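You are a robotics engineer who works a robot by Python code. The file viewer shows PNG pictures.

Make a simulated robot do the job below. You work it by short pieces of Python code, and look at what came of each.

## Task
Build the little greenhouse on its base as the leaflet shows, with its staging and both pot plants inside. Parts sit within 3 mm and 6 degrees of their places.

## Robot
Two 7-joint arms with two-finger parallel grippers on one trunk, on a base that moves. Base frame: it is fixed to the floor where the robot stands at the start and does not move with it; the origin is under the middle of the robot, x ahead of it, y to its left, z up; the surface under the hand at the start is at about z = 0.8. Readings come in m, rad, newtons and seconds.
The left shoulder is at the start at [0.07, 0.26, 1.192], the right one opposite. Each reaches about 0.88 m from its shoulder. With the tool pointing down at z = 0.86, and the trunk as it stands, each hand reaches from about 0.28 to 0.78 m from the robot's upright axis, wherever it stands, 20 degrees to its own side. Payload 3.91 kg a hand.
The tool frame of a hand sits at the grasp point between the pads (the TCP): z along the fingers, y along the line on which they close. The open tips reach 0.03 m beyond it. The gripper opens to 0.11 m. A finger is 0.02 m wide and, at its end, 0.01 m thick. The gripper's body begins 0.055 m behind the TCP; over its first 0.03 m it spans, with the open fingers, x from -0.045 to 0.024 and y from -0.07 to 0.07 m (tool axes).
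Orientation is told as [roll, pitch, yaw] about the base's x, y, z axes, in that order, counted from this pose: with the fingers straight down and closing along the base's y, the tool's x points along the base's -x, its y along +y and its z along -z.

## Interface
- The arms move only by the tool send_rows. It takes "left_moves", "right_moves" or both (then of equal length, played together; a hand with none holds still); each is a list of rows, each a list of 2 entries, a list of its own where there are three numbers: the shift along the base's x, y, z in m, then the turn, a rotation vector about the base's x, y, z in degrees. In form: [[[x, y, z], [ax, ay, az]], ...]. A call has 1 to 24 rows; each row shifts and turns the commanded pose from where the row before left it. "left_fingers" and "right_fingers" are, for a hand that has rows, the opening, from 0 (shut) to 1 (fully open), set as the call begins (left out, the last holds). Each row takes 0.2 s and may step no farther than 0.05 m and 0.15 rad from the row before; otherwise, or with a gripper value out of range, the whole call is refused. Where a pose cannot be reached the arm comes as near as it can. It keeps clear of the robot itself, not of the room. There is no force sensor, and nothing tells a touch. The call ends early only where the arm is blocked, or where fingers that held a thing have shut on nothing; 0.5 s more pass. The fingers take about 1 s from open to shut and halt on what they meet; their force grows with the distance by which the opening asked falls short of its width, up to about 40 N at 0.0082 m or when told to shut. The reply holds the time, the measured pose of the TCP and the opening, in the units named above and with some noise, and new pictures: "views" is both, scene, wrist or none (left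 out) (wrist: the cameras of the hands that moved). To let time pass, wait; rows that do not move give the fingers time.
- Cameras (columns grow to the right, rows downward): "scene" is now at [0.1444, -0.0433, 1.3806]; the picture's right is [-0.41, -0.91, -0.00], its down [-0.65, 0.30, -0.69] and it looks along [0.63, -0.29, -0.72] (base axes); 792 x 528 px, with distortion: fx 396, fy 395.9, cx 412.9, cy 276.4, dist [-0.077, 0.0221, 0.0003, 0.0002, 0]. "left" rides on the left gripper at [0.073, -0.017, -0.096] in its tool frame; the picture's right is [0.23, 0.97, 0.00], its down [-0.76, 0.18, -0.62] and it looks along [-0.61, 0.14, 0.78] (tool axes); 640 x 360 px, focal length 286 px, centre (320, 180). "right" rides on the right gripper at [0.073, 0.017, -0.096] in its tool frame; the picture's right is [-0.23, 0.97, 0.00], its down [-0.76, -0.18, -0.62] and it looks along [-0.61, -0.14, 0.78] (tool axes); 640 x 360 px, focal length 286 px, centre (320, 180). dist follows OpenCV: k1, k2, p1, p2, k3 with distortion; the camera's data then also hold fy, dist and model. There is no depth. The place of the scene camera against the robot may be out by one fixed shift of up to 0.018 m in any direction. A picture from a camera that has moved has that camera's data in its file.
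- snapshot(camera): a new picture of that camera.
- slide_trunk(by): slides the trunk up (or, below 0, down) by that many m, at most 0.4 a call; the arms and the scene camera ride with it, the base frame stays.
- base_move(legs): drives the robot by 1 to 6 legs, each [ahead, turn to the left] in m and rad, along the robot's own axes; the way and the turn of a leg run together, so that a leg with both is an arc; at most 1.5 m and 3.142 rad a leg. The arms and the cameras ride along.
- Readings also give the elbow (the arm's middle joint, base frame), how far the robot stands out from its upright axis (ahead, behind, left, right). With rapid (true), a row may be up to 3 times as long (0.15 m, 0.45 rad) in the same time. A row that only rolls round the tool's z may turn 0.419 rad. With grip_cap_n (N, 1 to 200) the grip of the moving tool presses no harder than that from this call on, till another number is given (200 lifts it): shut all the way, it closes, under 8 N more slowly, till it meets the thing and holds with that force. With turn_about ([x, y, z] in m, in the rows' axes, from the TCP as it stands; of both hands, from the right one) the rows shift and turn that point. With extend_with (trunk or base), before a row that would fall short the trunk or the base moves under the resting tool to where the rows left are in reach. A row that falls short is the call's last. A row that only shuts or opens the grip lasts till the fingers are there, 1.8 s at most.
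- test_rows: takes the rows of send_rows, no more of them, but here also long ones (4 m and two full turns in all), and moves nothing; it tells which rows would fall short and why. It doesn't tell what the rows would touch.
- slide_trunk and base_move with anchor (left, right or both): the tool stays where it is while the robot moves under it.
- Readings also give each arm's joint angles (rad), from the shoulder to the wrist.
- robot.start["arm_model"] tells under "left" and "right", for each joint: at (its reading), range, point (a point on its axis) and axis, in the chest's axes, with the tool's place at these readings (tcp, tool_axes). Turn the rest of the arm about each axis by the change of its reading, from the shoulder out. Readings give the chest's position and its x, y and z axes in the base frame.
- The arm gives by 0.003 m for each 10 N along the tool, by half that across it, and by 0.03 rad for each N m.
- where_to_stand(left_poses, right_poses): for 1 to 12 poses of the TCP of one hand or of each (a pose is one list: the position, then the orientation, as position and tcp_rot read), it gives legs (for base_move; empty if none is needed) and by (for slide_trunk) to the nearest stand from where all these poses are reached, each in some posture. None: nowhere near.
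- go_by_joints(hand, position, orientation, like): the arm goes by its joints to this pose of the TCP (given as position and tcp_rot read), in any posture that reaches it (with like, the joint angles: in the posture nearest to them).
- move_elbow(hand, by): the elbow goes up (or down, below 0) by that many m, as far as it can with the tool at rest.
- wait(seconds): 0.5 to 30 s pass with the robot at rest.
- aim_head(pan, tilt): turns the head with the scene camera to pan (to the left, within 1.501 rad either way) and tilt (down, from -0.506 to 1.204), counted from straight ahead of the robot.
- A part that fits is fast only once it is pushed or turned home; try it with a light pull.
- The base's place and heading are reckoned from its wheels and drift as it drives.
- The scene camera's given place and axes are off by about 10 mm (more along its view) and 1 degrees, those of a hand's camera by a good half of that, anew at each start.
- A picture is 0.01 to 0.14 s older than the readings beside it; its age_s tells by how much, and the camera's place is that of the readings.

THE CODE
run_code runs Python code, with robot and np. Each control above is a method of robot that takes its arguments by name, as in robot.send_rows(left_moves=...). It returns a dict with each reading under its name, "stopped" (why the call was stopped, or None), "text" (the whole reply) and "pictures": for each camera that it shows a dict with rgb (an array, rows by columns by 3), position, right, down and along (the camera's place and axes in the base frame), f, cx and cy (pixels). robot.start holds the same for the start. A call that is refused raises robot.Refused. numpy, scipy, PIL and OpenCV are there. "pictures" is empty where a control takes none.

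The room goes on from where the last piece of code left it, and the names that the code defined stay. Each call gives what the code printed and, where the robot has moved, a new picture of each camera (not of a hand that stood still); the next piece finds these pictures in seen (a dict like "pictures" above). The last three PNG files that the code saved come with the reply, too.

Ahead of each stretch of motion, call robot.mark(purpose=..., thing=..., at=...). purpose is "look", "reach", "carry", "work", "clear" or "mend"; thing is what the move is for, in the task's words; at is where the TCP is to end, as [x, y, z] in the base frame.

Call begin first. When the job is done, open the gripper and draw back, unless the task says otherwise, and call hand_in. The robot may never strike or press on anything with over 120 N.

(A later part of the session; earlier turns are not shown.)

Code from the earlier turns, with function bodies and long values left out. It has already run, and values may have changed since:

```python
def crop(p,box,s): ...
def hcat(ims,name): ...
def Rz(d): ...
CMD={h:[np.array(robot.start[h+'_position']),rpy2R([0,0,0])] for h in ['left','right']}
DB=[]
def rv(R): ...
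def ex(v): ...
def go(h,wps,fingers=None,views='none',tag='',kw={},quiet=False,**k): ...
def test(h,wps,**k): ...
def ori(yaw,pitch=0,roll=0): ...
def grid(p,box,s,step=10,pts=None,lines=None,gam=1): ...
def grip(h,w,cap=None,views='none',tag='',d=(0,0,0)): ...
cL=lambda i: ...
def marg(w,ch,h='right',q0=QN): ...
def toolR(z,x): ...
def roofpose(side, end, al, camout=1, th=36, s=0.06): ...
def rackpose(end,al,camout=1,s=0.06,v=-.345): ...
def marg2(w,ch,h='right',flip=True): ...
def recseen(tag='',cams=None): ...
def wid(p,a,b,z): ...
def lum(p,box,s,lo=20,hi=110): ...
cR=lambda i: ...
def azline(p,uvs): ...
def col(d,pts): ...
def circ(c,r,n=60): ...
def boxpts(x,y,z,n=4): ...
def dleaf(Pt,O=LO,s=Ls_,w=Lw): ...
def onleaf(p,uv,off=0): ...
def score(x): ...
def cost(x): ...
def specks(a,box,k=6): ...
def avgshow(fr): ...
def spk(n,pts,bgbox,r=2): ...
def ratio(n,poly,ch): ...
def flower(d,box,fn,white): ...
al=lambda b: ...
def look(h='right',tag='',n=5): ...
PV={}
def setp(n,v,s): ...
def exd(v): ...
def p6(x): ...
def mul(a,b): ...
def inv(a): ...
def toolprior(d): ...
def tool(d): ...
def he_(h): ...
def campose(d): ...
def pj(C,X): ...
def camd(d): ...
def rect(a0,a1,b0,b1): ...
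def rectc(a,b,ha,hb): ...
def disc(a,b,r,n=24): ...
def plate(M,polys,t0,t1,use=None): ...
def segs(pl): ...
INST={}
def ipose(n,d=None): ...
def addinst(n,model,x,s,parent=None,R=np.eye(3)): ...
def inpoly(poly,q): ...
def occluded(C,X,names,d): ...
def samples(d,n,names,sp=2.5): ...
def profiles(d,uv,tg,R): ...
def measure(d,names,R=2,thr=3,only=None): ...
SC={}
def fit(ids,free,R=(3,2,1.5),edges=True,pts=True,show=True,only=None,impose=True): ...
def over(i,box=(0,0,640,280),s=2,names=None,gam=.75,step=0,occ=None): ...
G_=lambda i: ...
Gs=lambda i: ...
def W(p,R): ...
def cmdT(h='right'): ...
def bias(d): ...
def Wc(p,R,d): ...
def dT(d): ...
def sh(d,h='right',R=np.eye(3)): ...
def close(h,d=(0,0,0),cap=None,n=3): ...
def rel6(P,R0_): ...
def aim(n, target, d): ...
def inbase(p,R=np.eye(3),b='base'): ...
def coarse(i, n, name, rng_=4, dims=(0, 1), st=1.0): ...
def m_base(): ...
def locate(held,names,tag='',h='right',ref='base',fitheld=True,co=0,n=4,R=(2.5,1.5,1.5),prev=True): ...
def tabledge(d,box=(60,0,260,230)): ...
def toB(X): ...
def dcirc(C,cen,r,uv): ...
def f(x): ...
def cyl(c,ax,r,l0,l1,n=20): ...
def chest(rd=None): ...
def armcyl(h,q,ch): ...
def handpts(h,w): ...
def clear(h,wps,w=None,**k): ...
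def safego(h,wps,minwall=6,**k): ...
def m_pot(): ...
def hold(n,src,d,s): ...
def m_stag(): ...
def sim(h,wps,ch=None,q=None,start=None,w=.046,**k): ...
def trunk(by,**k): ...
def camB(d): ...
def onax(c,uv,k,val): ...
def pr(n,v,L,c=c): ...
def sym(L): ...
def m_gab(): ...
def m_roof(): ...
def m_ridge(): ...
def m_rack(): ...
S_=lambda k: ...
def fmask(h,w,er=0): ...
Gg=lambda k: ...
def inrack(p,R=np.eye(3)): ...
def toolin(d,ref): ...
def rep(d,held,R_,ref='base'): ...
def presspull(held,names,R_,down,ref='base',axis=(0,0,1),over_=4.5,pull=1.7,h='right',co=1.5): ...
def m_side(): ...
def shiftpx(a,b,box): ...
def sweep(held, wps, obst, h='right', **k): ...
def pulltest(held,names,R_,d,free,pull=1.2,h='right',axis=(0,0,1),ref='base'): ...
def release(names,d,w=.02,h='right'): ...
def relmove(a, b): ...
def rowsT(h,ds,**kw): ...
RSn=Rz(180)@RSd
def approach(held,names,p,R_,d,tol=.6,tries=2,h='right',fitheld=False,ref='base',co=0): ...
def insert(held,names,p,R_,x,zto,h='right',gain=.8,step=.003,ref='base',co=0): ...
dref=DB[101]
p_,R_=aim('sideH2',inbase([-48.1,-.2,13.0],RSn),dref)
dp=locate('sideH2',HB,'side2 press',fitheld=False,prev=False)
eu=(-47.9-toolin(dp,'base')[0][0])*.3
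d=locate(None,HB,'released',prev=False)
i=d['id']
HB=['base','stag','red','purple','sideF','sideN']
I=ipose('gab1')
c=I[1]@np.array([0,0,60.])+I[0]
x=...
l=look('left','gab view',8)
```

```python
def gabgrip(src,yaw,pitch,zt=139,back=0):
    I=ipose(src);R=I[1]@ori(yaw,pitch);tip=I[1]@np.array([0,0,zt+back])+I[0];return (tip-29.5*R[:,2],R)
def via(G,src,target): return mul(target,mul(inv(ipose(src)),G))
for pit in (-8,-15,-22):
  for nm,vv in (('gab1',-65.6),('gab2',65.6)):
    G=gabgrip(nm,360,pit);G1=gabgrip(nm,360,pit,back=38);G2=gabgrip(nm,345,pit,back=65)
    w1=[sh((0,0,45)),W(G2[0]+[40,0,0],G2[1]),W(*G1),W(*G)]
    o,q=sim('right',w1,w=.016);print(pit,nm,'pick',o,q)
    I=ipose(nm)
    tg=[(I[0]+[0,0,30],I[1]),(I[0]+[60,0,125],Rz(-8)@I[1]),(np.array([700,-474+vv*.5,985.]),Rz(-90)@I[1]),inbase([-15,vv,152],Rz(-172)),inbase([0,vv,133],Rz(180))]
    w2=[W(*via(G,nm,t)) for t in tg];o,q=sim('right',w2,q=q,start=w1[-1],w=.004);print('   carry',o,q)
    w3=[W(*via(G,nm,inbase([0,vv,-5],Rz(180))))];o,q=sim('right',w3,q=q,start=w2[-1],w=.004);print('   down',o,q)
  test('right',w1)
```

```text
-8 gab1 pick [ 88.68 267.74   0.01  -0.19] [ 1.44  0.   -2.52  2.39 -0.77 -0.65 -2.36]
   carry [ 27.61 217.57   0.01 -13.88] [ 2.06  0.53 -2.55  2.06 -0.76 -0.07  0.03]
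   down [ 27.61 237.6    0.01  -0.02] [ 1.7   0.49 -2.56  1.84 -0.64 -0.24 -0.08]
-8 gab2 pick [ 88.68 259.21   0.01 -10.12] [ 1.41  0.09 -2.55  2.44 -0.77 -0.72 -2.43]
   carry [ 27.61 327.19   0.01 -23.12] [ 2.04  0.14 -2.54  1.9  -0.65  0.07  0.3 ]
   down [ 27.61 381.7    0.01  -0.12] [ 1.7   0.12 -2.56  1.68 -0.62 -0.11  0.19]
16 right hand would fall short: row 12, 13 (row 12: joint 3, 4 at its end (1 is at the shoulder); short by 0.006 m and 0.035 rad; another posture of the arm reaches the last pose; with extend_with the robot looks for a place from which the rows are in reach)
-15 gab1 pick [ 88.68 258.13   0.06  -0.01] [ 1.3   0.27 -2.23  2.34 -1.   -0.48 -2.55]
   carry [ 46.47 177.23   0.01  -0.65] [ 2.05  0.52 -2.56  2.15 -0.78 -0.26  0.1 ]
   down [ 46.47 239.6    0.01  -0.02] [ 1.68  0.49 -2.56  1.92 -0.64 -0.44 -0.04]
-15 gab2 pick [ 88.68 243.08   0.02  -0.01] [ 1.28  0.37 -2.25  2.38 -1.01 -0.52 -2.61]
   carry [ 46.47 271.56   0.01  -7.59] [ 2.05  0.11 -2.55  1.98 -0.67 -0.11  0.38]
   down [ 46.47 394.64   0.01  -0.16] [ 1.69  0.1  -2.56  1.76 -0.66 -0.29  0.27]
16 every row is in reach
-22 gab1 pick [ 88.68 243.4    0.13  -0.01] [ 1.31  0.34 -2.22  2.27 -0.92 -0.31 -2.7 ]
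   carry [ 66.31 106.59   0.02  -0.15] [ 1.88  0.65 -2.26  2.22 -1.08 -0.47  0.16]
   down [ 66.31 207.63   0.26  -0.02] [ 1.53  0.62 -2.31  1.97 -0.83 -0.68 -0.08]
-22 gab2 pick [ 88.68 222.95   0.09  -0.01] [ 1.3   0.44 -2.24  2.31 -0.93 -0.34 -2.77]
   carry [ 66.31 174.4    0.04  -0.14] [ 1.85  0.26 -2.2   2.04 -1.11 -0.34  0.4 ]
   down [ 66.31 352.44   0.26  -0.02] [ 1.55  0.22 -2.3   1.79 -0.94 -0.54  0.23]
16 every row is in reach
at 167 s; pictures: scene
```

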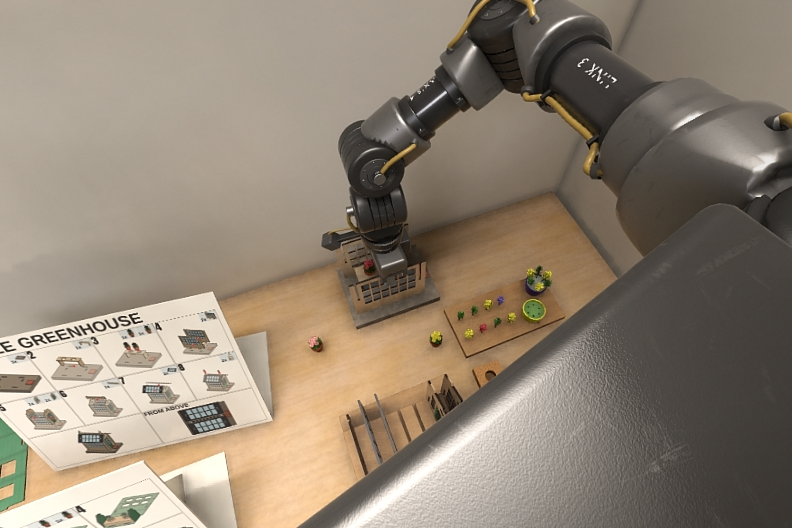

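```python
pit=-20;nm='gab1';vv=-65.66
G=gabgrip(nm,360,pit);G1=gabgrip(nm,360,pit,back=36);G2=gabgrip(nm,350,pit,back=52)
w1=[sh((0,0,45)),W(G2[0]+[35,0,0],G2[1]),W(*G1)]
o,q=sim('right',w1+[W(*G)],w=.016);print(o,q)
I=ipose(nm)
for um,zm in ((690,920),(720,950),(740,970)):
    tg=[(I[0]+[0,0,25],I[1]),(I[0]+[95,3,75],Rz(-5)@I[1]),(np.array([um,-480,zm]),Rz(-80)@I[1]),inbase([-25,vv+8,150],Rz(-165)),inbase([0,vv,133],Rz(180))]
    w2=[W(*via(G,nm,t)) for t in tg];print('   carry',*sim('right',w2,q=q,start=W(*G),w=.004))
sweep(None,w1,['sideN','sideF','gab1','gab2'],blend=.02)
robot.mark(purpose='reach',thing='door gable',at=[float(x) for x in W(*G)[0]])
safego('right',w1,fingers=.018,blend=.02,kw={'grip_cap_n':40})
RK=['rack','ridge0','roof1','roof2','gab1','gab2']
d=locate(None,['gab1','gab2','rack','roof1','roof2','ridge0'],'gab1 pre',co=4,prev=False)
over(d['id'],(0,0,640,280),2).save('a.png')
```

```text
[ 88.68 251.88   0.13  -0.01] [ 1.31  0.32 -2.23  2.29 -0.93 -0.36 -2.66]
   carry [ 60.56 137.22   0.11  -0.09] [ 1.86  0.67 -2.21  2.2  -1.12 -0.42  0.13]
   carry [ 60.56 134.64   0.15  -0.09] [ 1.85  0.68 -2.19  2.2  -1.13 -0.42  0.13]
   carry [ 60.56 134.09   0.17  -0.09] [ 1.84  0.68 -2.17  2.2  -1.14 -0.42  0.13]
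sideN min 5 at 0% [ 5 24 32 54 80 99 99 99 99 99 99]
sideF min 71 at 0% [71 89 99 99 99 99 99 99 99 99 99]
gab1 min 13 at 100% [99 99 99 99 99 90 71 57 48 36 13]
gab2 min 15 at 100% [99 99 99 99 99 94 74 60 49 37 15]
clear: wall 89 (end 100) leaflet 176 rightwall 252 table 123 ikerr 0.0 q [ 1.4   0.31 -2.2   2.39 -0.96 -0.32 -2.56]
15 every row is in reach
right pos [ 0.3626 -0.6083  1.0086] rpy [ -0.2  20.  -19.3] open 0.0186 err mm [-0.8 -2.5  1.4] deg [-0.14  0.03  0.31] t 170.7
q [1.398, 0.319, -2.192, 2.396, -0.974, -0.318, -2.557] chest z 1.4179
109 right cam-cmd [ 0.46 -3.09 -0.22] [-0.22 -0.07  0.32] cam-meas [ 1.31 -0.58 -1.64]
tool [ 536.8 -464.  1008.7] bias [ 2.32 -2.03  1.52] im [ 2.34  0.62  0.1   0.13 -0.06  0.09]
at 171 s; pictures: scene, right, a.png
```

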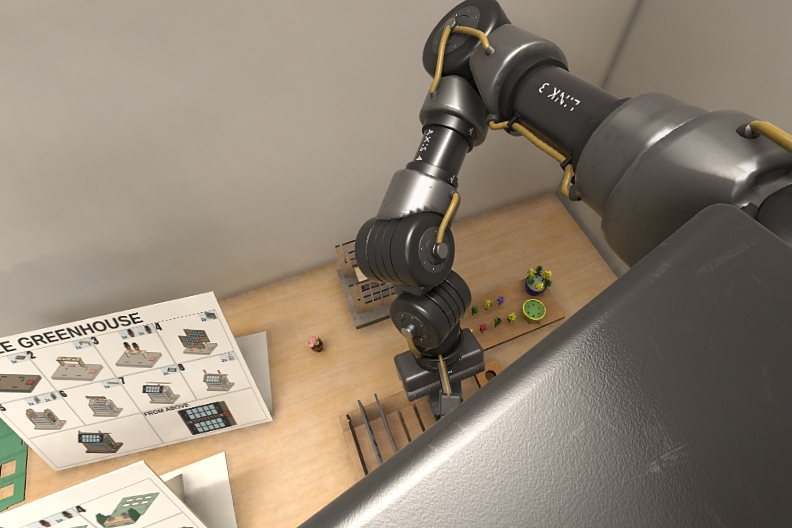

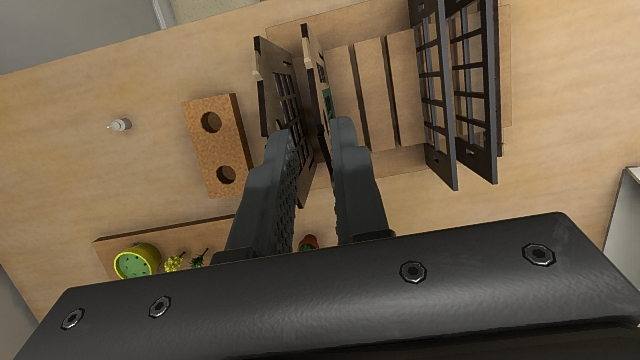

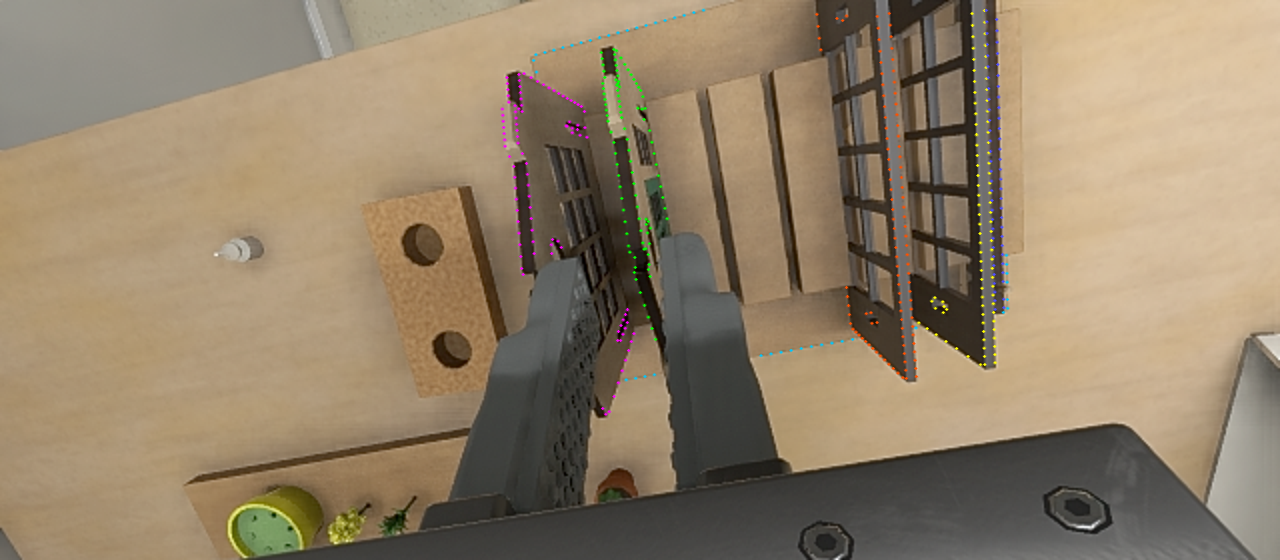

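```python
fit([48,49,63,64,d['id']],['gab1','gab2','ggab'],R=(2,1.5),only=['gab1','gab2','rack','roof1','roof2'])
G=gabgrip('gab1',360,pit)
go('right',[Wc(*G,d)],step=.012)
RKs=['gab1','gab2','rack','roof1','roof2','ridge0']
d=locate(None,RKs,'gab1 at',co=2,prev=False);print(toolin(d,'gab1'),(tool(d)[0]-G[0]).round(2))
```

```text
gab1 [  0.04 -62.36  -0.06  -0.01  -0.07   0.03] +- [0.2  0.13 0.22 0.06 0.07 0.04]
gab2 [  0.   -93.26   0.06  -0.03  -0.02   0.01] +- [0.15 0.12 0.22 0.06 0.06 0.04]
ggab [ 60.81 120.21  35.02  48.81   8.     6.06   2.26 150.99  60.46 131.22   8.97] +- [0.09 0.3  0.1  0.12 0.09 0.08 0.04 0.32 0.63 0.3  0.05]
im48 [-0.26  0.09 -0.41 -0.06 -0.17  0.04] +- [0.31 0.23 0.28 0.06 0.07 0.05]
im49 [ 1.01 -0.15  0.18 -0.1   0.08 -0.02] +- [0.16 0.09 0.13 0.05 0.05 0.03]
im63 [ 1.85 -1.4  -0.41 -0.02  0.1   0.01] +- [0.15 0.09 0.13 0.05 0.06 0.03]
im64 [ 1.63 -1.49  0.63 -0.01  0.11 -0.02] +- [0.13 0.08 0.12 0.04 0.05 0.03]
im109 [ 2.1   0.67 -0.14  0.15 -0.11  0.06] +- [0.25 0.12 0.17 0.05 0.06 0.03]
{(48, 'rack'): (53, 0.19), (48, 'roof1'): (37, 0.21), (48, 'roof2'): (71, 0.25), (48, 'gab1'): (123, 0.17), (48, 'gab2'): (118, 0.16), (49, 'gab1'): (143, 0.1), (49, 'gab2'): (126, 0.14), (49, 'roof1'): (38, 0.09), (49, 'roof2'): (76, 0.11), (49, 'rack'): (16, 0.24), (63, 'gab1'): (94, 0.17), (63, 'gab2'): (153, 0.11), (63, 'roof1'): (97, 0.06), (63, 'roof2'): (61, 0.12), (63, 'rack'): (4, 0.42), (64, 'gab1'): (118, 0.16), (64, 'gab2'): (174, 0.13), (64, 'roof1'): (133, 0.07), (64, 'roof2'): (94, 0.1), (64, 'rack'): (6, 0.18), (109, 'gab1'): (72, 0.18), (109, 'gab2'): (96, 0.13), (109, 'rack'): (43, 0.31), (109, 'roof1'): (54, 0.14), (109, 'roof2'): (106, 0.15)}
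right pos [ 0.3615 -0.6034  0.9717] rpy [ -0.1  20.2 -19.8] open 0.0186 err mm [-0.3 -0.3  1.9] deg [-0.07  0.12  0.12] t 172.1
110 right cam-cmd [ 0.26 -0.72 -0.76] [-0.11  0.05  0.13] cam-meas [ 0.58 -0.41 -2.63]
tool [ 533.26 -460.94  970.81] bias [ 1.17 -1.03  0.97] im [ 1.39 -0.64 -0.89  0.09 -0.1  -0.01]
(array([  9.17,   0.93, 166.42]), array([-0.02, 20.14, -0.26])) [-0.9   0.95 -0.3 ]
at 172 s; pictures: scene, right
```

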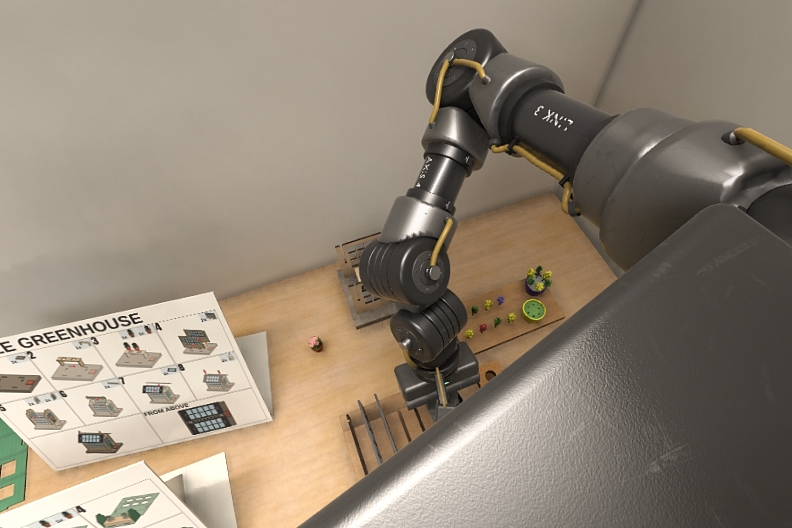

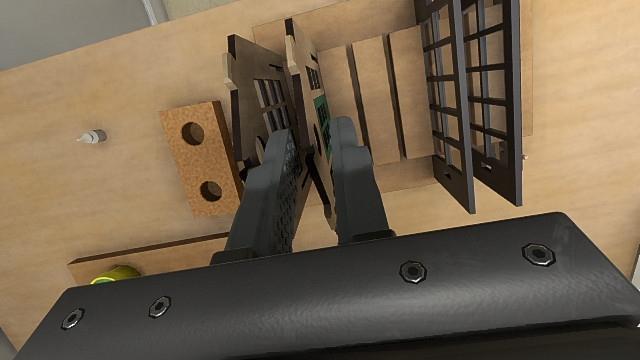

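```python
close('right',cap=40)
d=locate(None,RKs[1:],'gab1 grip',prev=False)
def holdpanel(n,src,d,y=-.15):
    # a pinched panel lies in the tool's x-z plane; its place in that plane is taken from where it stood
    P=mul(inv(tool(d)),ipose(src));R=P[1].copy();sg=np.sign(R[1,1]);x_=R[:,0].copy();x_[1]=0;x_/=np.linalg.norm(x_);y_=np.array([0,sg,0.]);R=np.c_[x_,y_,np.cross(x_,y_)]
    addinst(n,INST[src][0],np.array([P[0][0],y,P[0][2],.05,0,.1]),[.3,.25,.3,.12,.1,.12],'tool',R)
holdpanel('gabH','gab1',d);print(PV['gabH'].round(2));dg=d
SC[d['id']]=RKs[1:]+['gabH'];fit([d['id']],['gabH'],R=(2.5,2,1.5))
over(d['id'],(200,0,440,260),4).save('a.png')
I=ipose('gab1');RG=Rz(180)
tg=[(I[0]+[0,0,25],I[1]),(I[0]+[100,5,85],Rz(-8)@I[1]),(np.array([720,-482,955.]),Rz(-80)@I[1]),inbase([-25,vv+8,155],Rz(-165)),inbase([0,vv,133],RG)]
w2=[aim('gabH',t,d) for t in tg]
sweep('gabH',w2,['gab2','roof2','yellow','sideN','sideF'],blend=.025);clear('right',w2,blend=.025);test('right',w2,blend=.025);
```

```text
right pos [ 0.3616 -0.6033  0.9715] rpy [ -0.1  20.2 -19.8] open 0.0037 err mm [-0.2 -0.2  1.7] deg [-0.07  0.12  0.12] t 172.6
111 right cam-cmd [ 0.33 -0.66 -0.85] [-0.13  0.06  0.12] cam-meas [ 0.55 -0.45 -2.52]
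tool [ 533.4  -460.86  970.55] bias [ 1.31 -0.95  0.72] im [ 1.46 -0.68 -0.95  0.08 -0.08 -0.02]
[-48.54  -0.15 159.19   0.05   0.     0.1 ]
gabH [-48.84  -0.36 159.17   0.14   0.04   0.02] +- [0.19 0.16 0.29 0.06 0.09 0.09]
im111 [ 1.46 -0.68 -0.95  0.08 -0.08 -0.02] +- [0.08 0.08 0.11 0.05 0.04 0.02]
{(111, 'gab2'): (124, 0.18), (111, 'rack'): (37, 0.38), (111, 'roof1'): (67, 0.16), (111, 'roof2'): (111, 0.15), (111, 'gabH'): (76, 0.21)}
gab2 min 13 at 0% [13 34 52 76 99 99 99 99 99 99 99]
roof2 min 58 at 26% [86 76 61 61 90 99 99 99 99 99 99]
yellow min 53 at 12% [99 54 56 69 86 99 99 99 99 99 99]
sideN min 7 at 100% [99 99 97 82 72 65 38 19 23 25  7]
sideF min 7 at 100% [99 99 99 99 99 99 99 91 56 31  7]
clear: wall 61 (end 61) leaflet 260 rightwall 135 table 136 ikerr 0.1 q [ 1.85  0.67 -2.19  2.19 -1.13 -0.42  0.13]
24 every row is in reach
at 173 s; pictures: scene, right, a.png
```

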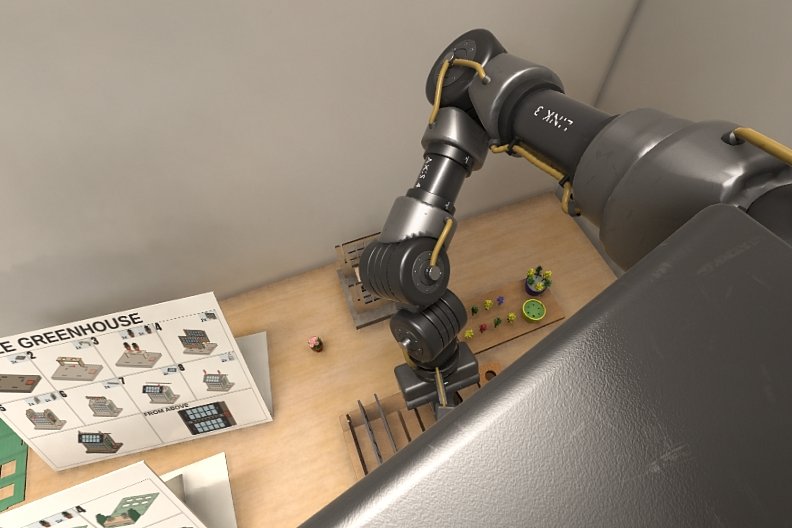

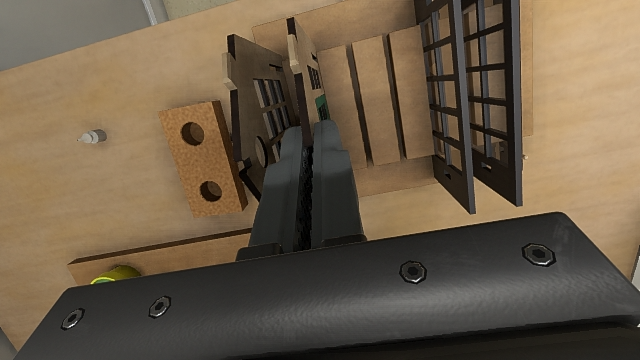

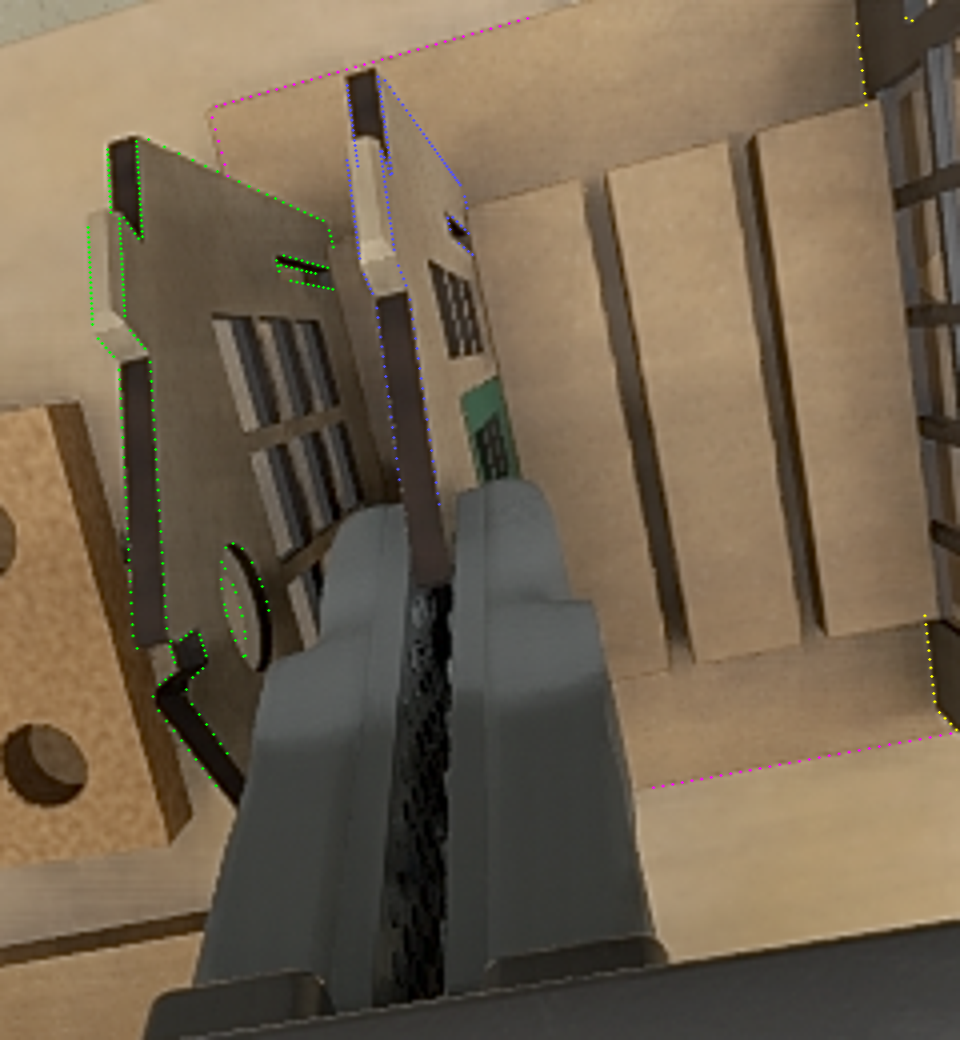

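```python
tg[2]=(np.array([712,-482,968.]),Rz(-80)@I[1]);tg[-1]=inbase([0,vv,134],RG);w2=[aim('gabH',t,d) for t in tg]
sweep('gabH',w2,['sideN'],blend=.025)
robot.mark(purpose='carry',thing='door gable',at=[float(x) for x in aim('gabH',inbase([0,vv,0],RG),d)[0]])
safego('right',w2,blend=.025,astep=.14,fingers=0)
d=locate('gabH',['sideF','sideN','base','stag','red','purple'],'gab1 pre-place',co=4,prev=False);x=rep(d,'gabH',RG)
over(d['id'],(0,0,640,280),2).save('a.png')
```

```text
sideN min 8 at 100% [99 99 99 86 78 74 48 25 27 26  8]
clear: wall 61 (end 61) leaflet 260 rightwall 136 table 136 ikerr 0.1 q [ 1.86  0.67 -2.21  2.2  -1.12 -0.42  0.14]
24 every row is in reach
right pos [ 0.6247 -0.7721  1.1227] rpy [  0.3  20.  160.2] open 0.0035 err mm [-0.1  0.2  2.7] deg [-0.13  0.18  0.05] t 178.7
q [1.864, 0.67, -2.199, 2.201, -1.131, -0.41, 0.138] chest z 1.4175
112 right cam-cmd [-1.21 -1.23  0.84] [-0.17  0.07  0.13] cam-meas [-1.08 -1.44 -1.84]
tool [ 834.9  -538.53 1122.75] bias [ 0.12 -0.01  2.73] im [ 0.3  -0.17  0.05 -0.11 -0.11 -0.02]
held [-48.62  -0.38 159.15   0.15   0.02   0.05] in base [ -0.97 -65.44 136.11   0.23  -0.   179.94]
-> gabH in base [ -0.97 -65.44 136.11  -0.23   0.    -0.06]
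at 179 s; pictures: scene, right, a.png
```

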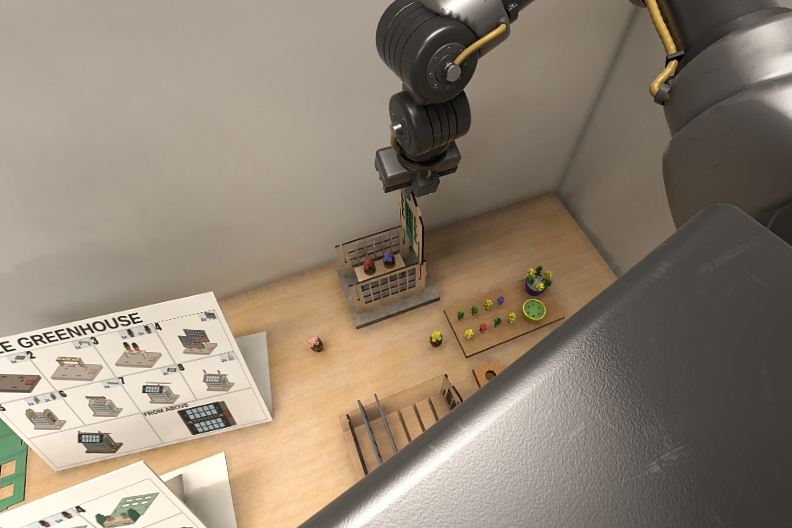

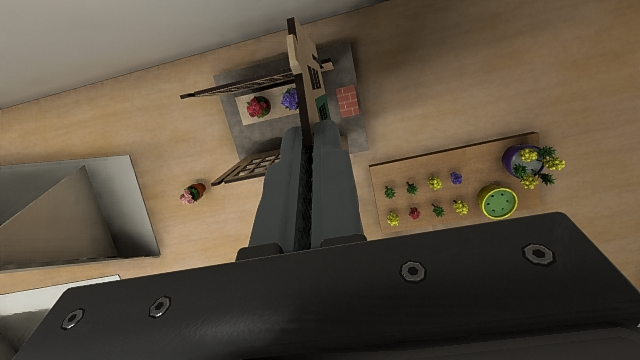

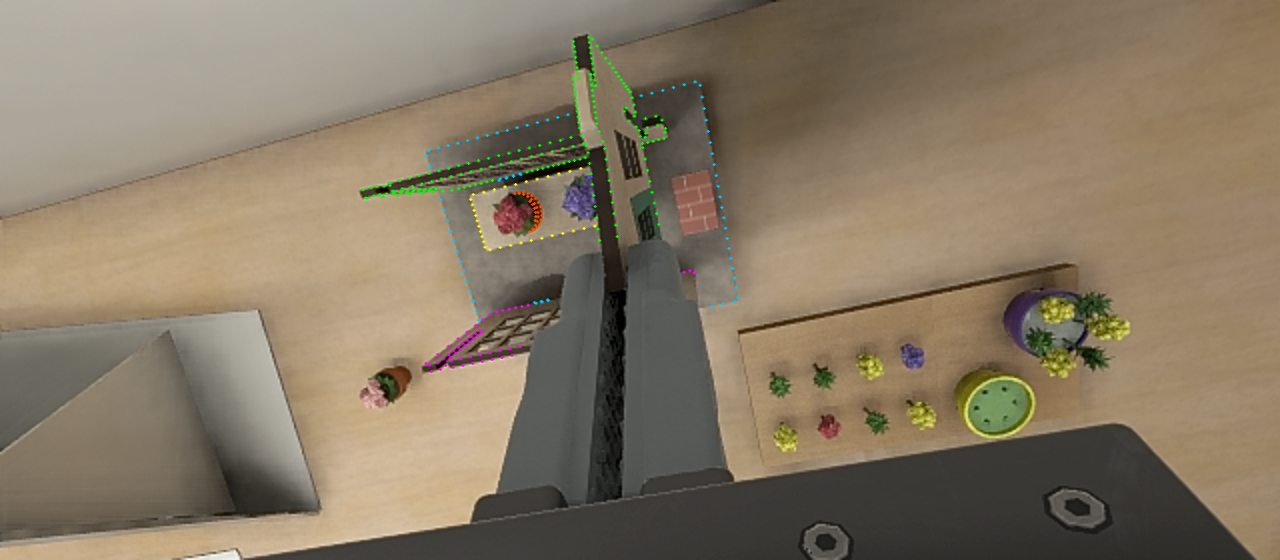

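```python
s=look('scene','gab view',8);crop(s['rgb'],(375,175,450,300),8).save('b.png')
for k in (95,96,106,111): print(k,DB[k]['rd']['right_opening'],shiftpx(DB[k],d,(335,236,372,250)),shiftpx(DB[k],d,(228,240,262,256)))
fit([d['id']],['sideF','sideN'],R=(2,1.5));x=rep(d,'gabH',RG)
hcat([over(d['id'],(280,10,370,130),8),grid(d,(280,10,370,130),8,0,gam=.7)],'a.png')
```

```text
95 0.0028 (1.5, -0.125, 0.98) (-1.25, 0.25, 0.99)
96 0.0036 (-0.25, 0.125, 0.99) (0.125, 0.25, 0.98)
106 0.0028 (1.25, -0.125, 0.97) (-1.0, -0.125, 0.72)
111 0.0037 (0.0, 0.0, 0.93) (0.0, 0.0, 0.99)
sideF [47.89 -0.06 -0.01  0.01 -0.19  0.02] +- [0.11 0.19 0.1  0.05 0.1  0.09]
sideN [-47.94   0.02   0.    -0.    -0.2   -0.07] +- [0.14 0.19 0.1  0.05 0.13 0.12]
im112 [ 0.42 -0.27  0.43 -0.11 -0.09  0.  ] +- [0.46 0.46 0.43 0.09 0.09 0.07]
{(112, 'sideF'): (76, 0.2), (112, 'sideN'): (40, 0.12), (112, 'base'): (65, 0.14), (112, 'stag'): (32, 0.11), (112, 'red'): (7, 0.09), (112, 'purple'): (2, 0.68), (112, 'gabH'): (85, 0.14)}
-> gabH in base [ -0.89 -65.54 136.49  -0.23   0.02  -0.03]
at 179 s; pictures: b.png, a.png
```

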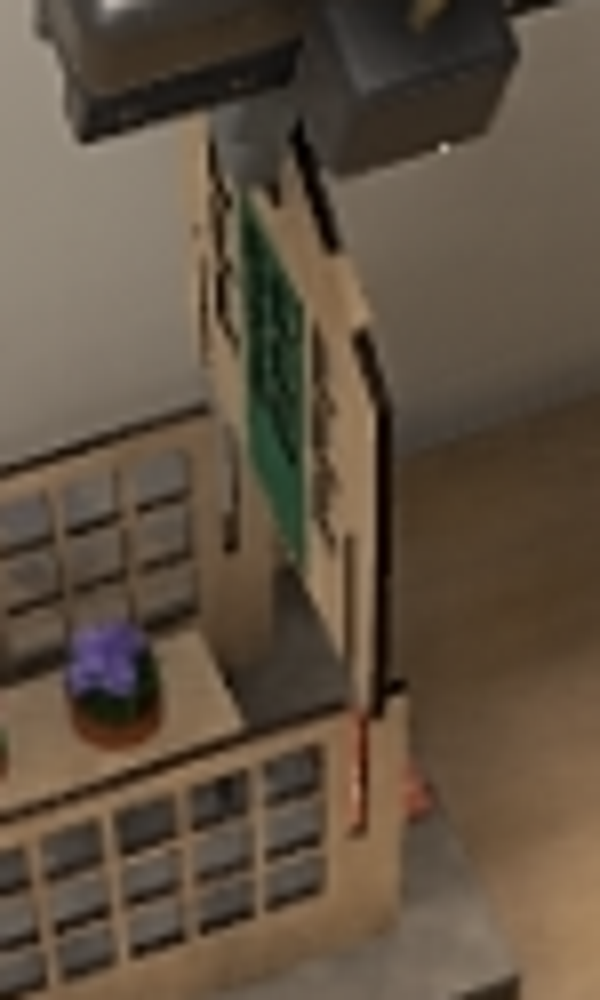

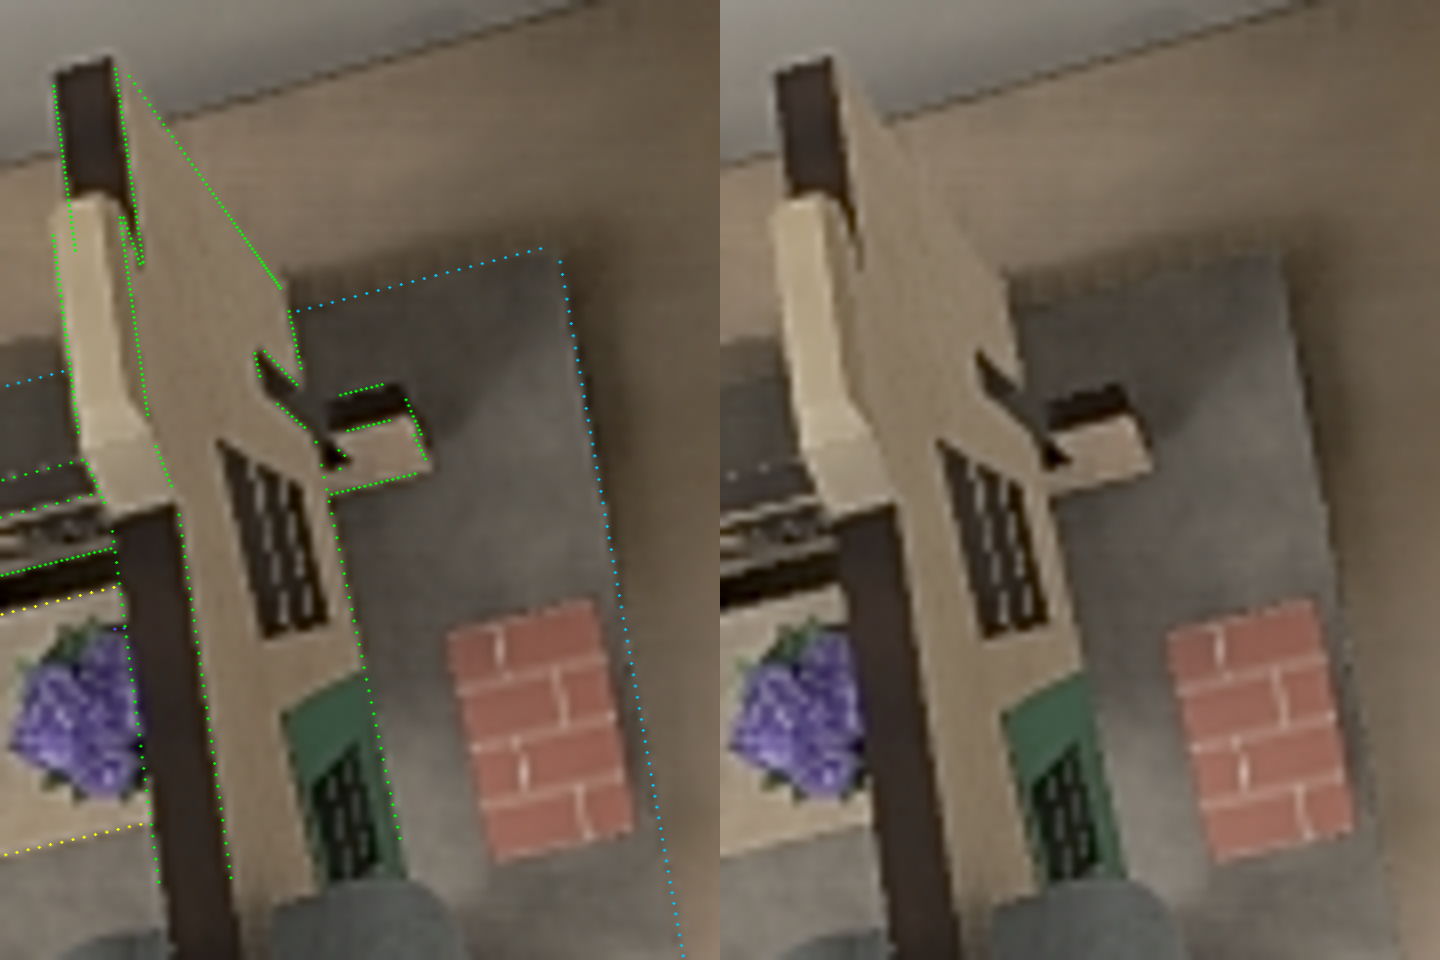

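```python
HG=['sideF','sideN','base','stag','red','purple']
d,x=approach('gabH',HG,np.array([-.3,vv,127.5]),RG,d,tol=.7)
d,x=insert('gabH',HG,[-.3,vv],RG,x,119)
over(d['id'],(160,10,400,200),4).save('a.png')
```

```text
114 right cam-cmd [ 0.87 -2.36 -0.51] [-0.07 -0.24  0.09] cam-meas [ 0.73  0.38 -1.48]
tool [ 835.78 -541.2  1112.31] bias [ 0.48 -1.85  1.28] im [-0.51  0.71  0.31 -0.02 -0.08  0.08]
held [-48.62  -0.38 159.15   0.15   0.02   0.05] in base [   0.87  -66.49  125.72   -0.31    0.3  -179.93]
-> gabH in base [  0.87 -66.49 125.72   0.31  -0.3    0.07]
115 right cam-cmd [ 1.86 -3.18 -1.23] [0.08 0.06 0.2 ] cam-meas [ 1.74 -0.41 -2.77]
tool [ 836.74 -539.58 1114.6 ] bias [ 1.67 -1.98  1.74] im [ 0.69  0.62  0.2  -0.04 -0.16  0.  ]
held [-48.62  -0.38 159.15   0.15   0.02   0.05] in base [  -0.14  -65.93  127.9     0.06   -0.36 -179.97]
-> gabH in base [ -0.14 -65.93 127.9   -0.06   0.36   0.03]
116 right cam-cmd [ 0.41 -1.83  0.97] [0.13 0.2  0.25] cam-meas [ 0.24  0.39 -0.07]
tool [ 836.39 -538.68 1105.76] bias [ 1.45 -1.3   1.79] im [ 0.6   0.76  0.76 -0.02 -0.23  0.  ]
held [-48.62  -0.38 159.15   0.15   0.02   0.05] in base [  -0.37  -64.96  119.07    0.04   -0.31 -179.96]
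-> gabH in base [ -0.37 -64.96 119.07  -0.04   0.31   0.04]
at 182 s; pictures: scene, right, a.png
```

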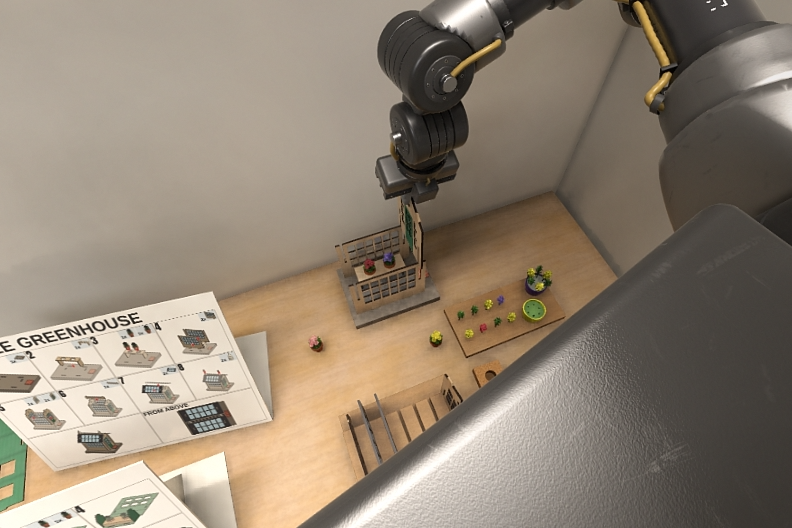

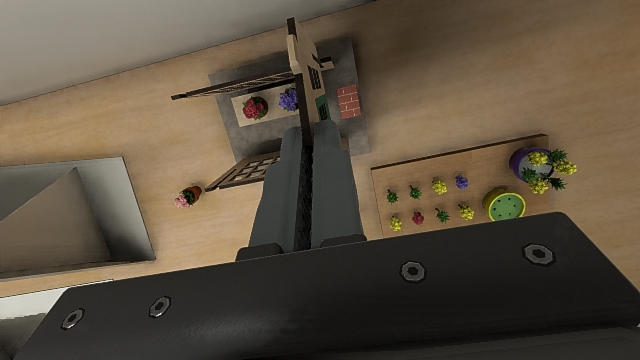

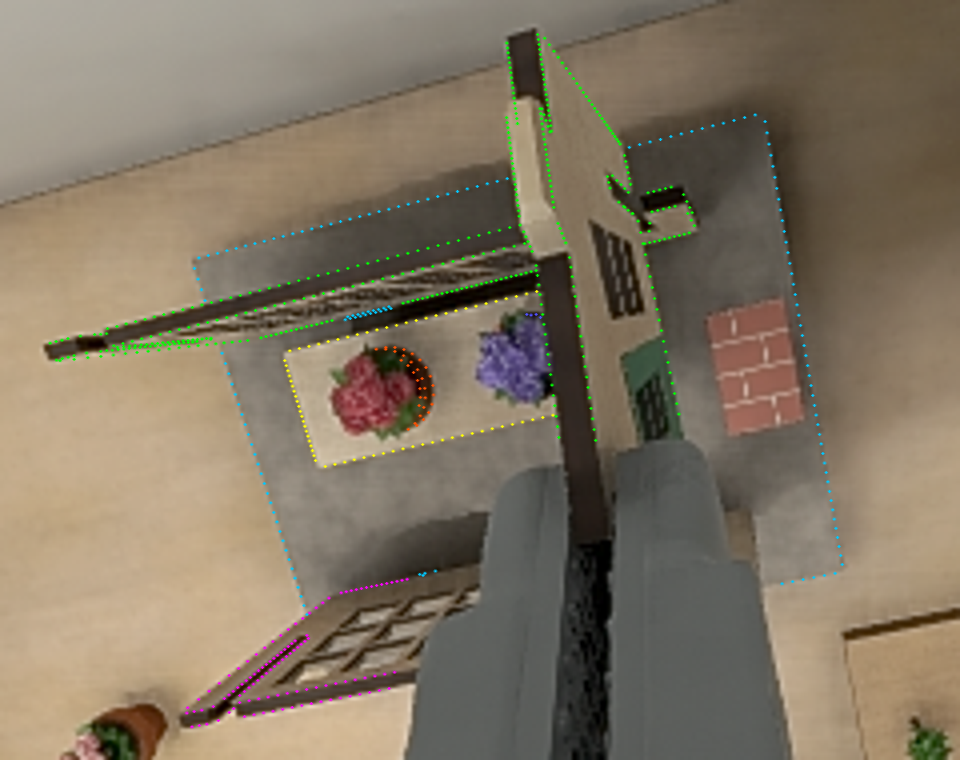

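```python
def aimm(n,target,ds):
    bs=[bias(x_) for x_ in ds];b=np.mean([x_[0] for x_ in bs],0);Rb=ex(np.mean([rv(x_[1]) for x_ in bs],0));d=ds[-1]
    p,R=mul(target,inv(mul(inv(tool(d)),ipose(n,d))));return W(p-b,Rb.T@R)
def lastims(n,h='right'): return [x_ for x_ in DB if x_['cam']==h and 'im%d'%x_['id'] in PV][-n:]
def slide(held,names,p,R_,nb=4,step=.012,tag='slide',h='right',fitheld=False):
    go(h,[aimm(held,inbase(p,R_),lastims(nb,h))],step=step,quiet=True);d=locate(held,names,tag,h,fitheld=fitheld,prev=False);return d,rep(d,held,R_)
robot.mark(purpose='work',thing='door gable',at=[float(x) for x in aim('gabH',inbase([0,vv,0],RG),d)[0]])
d,x=slide('gabH',HG,[-.25,vv,68],RG)
over(d['id'],(160,10,400,200),4).save('a.png')
```

```text
117 right cam-cmd [ 0.47 -1.97 -1.39] [-0.02  0.09  0.26] cam-meas [ 0.08 -1.12 -1.53]
tool [ 834.37 -537.74 1050.57] bias [-0.29  0.44 -2.09] im [-0.93  1.12 -2.23 -0.05 -0.77  0.01]
held [-48.62  -0.38 159.15   0.15   0.02   0.05] in base [   0.2   -63.93   64.04   -0.      0.6  -179.95]
-> gabH in base [  0.2  -63.93  64.04   0.    -0.6    0.05]
at 183 s; pictures: scene, right, a.png
```

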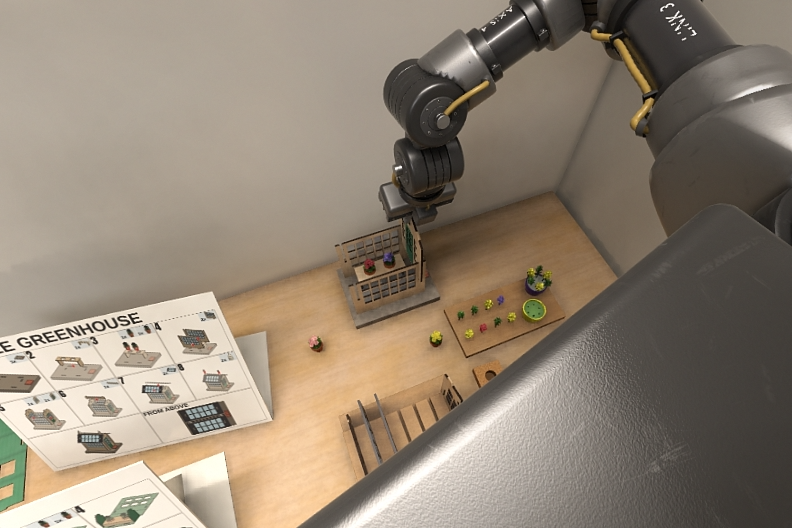

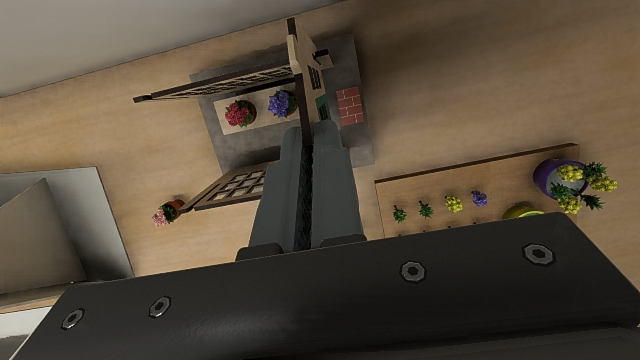

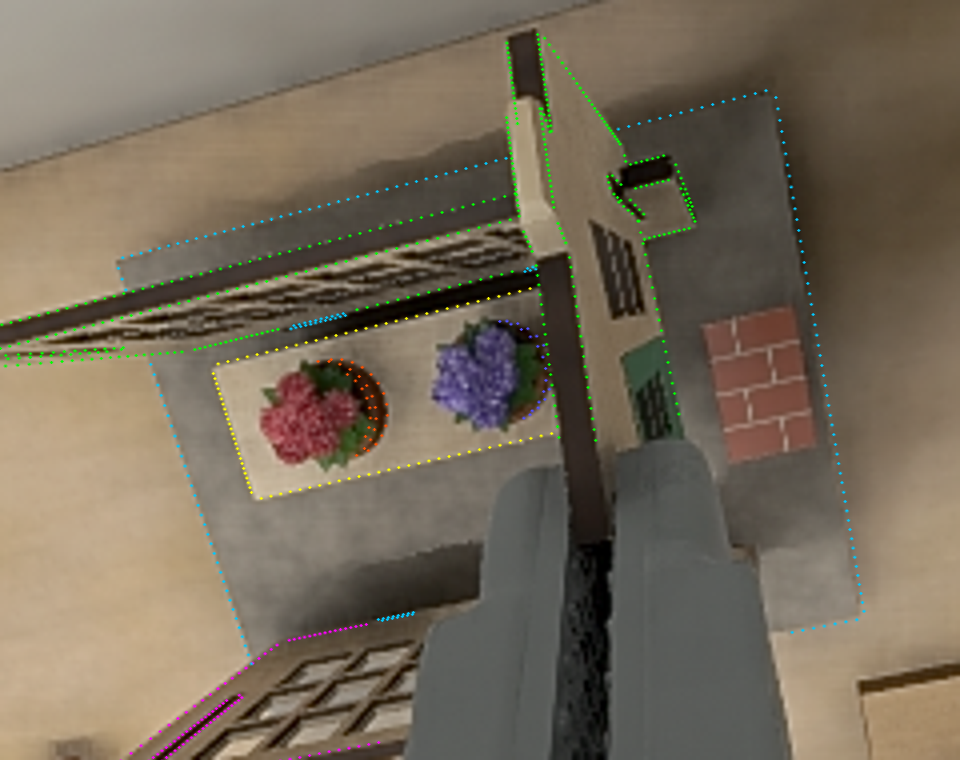

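```python
i=d['id'];sv={n:PV[n].copy() for n in('sideF','sideN')}
PV['im%d'%i]=np.array([.5,.6,0,-.03,-.15,0]);fit([i],[],R=(3,2.5,2,1.5),only=['base','stag','red','purple']);rep(d,'gabH',RG)
for n in('sideF','sideN'):coarse(i,n,n,2.2,(4,),.1)
fit([i],['sideF','sideN'],R=(2,1.5,1.5));x=rep(d,'gabH',RG)
over(i,(120,10,400,230),5).save('a.png')
```

```text
im117 [ 1.41  0.29  0.43 -0.07 -0.19  0.01] +- [0.35 0.37 0.31 0.09 0.09 0.07]
{(117, 'base'): (77, 0.12), (117, 'stag'): (43, 0.11), (117, 'red'): (11, 0.17), (117, 'purple'): (2, 0.55)}
-> gabH in base [  0.87 -64.82  66.6   -0.04  -0.02   0.05]
sideF [47.94 -0.07 -0.01  0.    0.55  0.03] +- [0.11 0.18 0.1  0.05 0.09 0.07]
sideN [-47.95   0.2    0.03  -0.02  -0.16  -0.15] +- [0.13 0.17 0.1  0.05 0.1  0.11]
im117 [ 1.43  0.05  0.38 -0.03 -0.21  0.09] +- [0.33 0.33 0.29 0.08 0.09 0.06]
{(117, 'sideF'): (99, 0.11), (117, 'sideN'): (79, 0.09), (117, 'base'): (77, 0.14), (117, 'stag'): (43, 0.13), (117, 'red'): (11, 0.17), (117, 'purple'): (2, 0.59), (117, 'gabH'): (79, 0.16)}
-> gabH in base [  0.96 -64.92  66.55   0.    -0.04   0.13]
at 183 s; pictures: a.png
```

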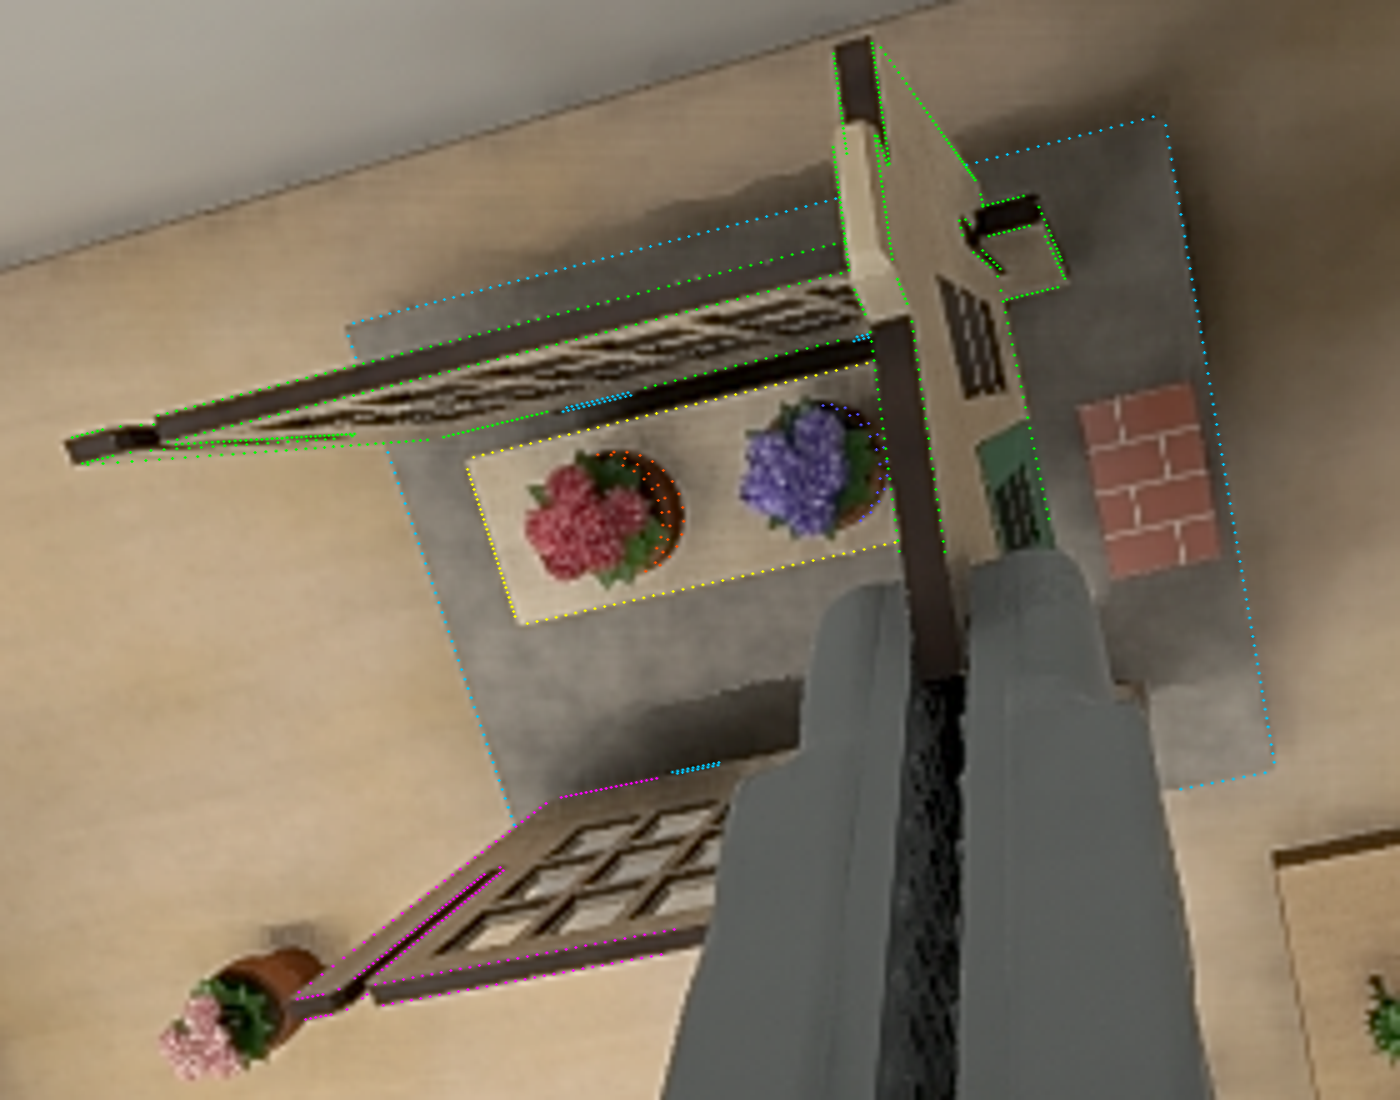

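```python
def loc2(held,fixed,loose,tag='',h='right',fitheld=False,im0=None,extra=[]):
    d=look(h,tag,4);i=d['id'];SC[i]=list(fixed)+list(loose)+list(extra)+([held] if held else []);setp('im%d'%i,np.zeros(6),[1,1,1,.12,.12,.12])
    pr=lastims(4,h)[:-1];PV['im%d'%i]=np.mean([PV['im%d'%x_['id']] for x_ in pr],0) if im0 is None else np.array(im0,float)
    fit([i],[],R=(3.5,3,2.5,2,1.5),only=list(fixed),show=False)
    fit([i],list(loose)+([held] if held and fitheld else []),R=(3,2,1.5,1.5),show=False)
    print('tool',tool(d)[0].round(2),'bias',bias(d)[0].round(2),'im',PV['im%d'%i].round(2),*[(n,PV[n].round(2).tolist()) for n in loose])
    return d
FX=['base','stag','red','purple'];LS=['sideF','sideN']
e=ipose('base')[1]@np.array([-.9,-.6,0])
rowsT('right',[e+[0,0,-.3],(0,0,-1),(0,0,-2),(0,0,-2.5),(0,0,-2.5),(0,0,-2)])
d=loc2('gabH',FX,LS,'cross');x=rep(d,'gabH',RG)
```

```text
right pos [ 0.6239 -0.7726  1.0428] rpy [  0.1  20.1 160.1] open 0.0035 err mm [ 0.1 -0.4  0.4] deg [ 0.04 -0.05  0.14] t 184.7
118 right cam-cmd [ 0.32 -2.22 -1.24] [ 0.05 -0.09  0.18] cam-meas [ 0.17 -1.83 -1.68]
tool [ 835.45 -539.51 1042.98] bias [ 1.71 -0.75  0.61] im [ 1.45 -0.43  0.18 -0.03 -0.16  0.06] ('sideF', [47.93, 0.03, -0.0, -0.0, -0.18, 0.01]) ('sideN', [-47.96, 0.18, 0.02, -0.01, -0.16, -0.12])
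-> gabH in base [ -0.07 -65.32  56.35   0.12  -0.12   0.05]
at 185 s; pictures: scene, right
```

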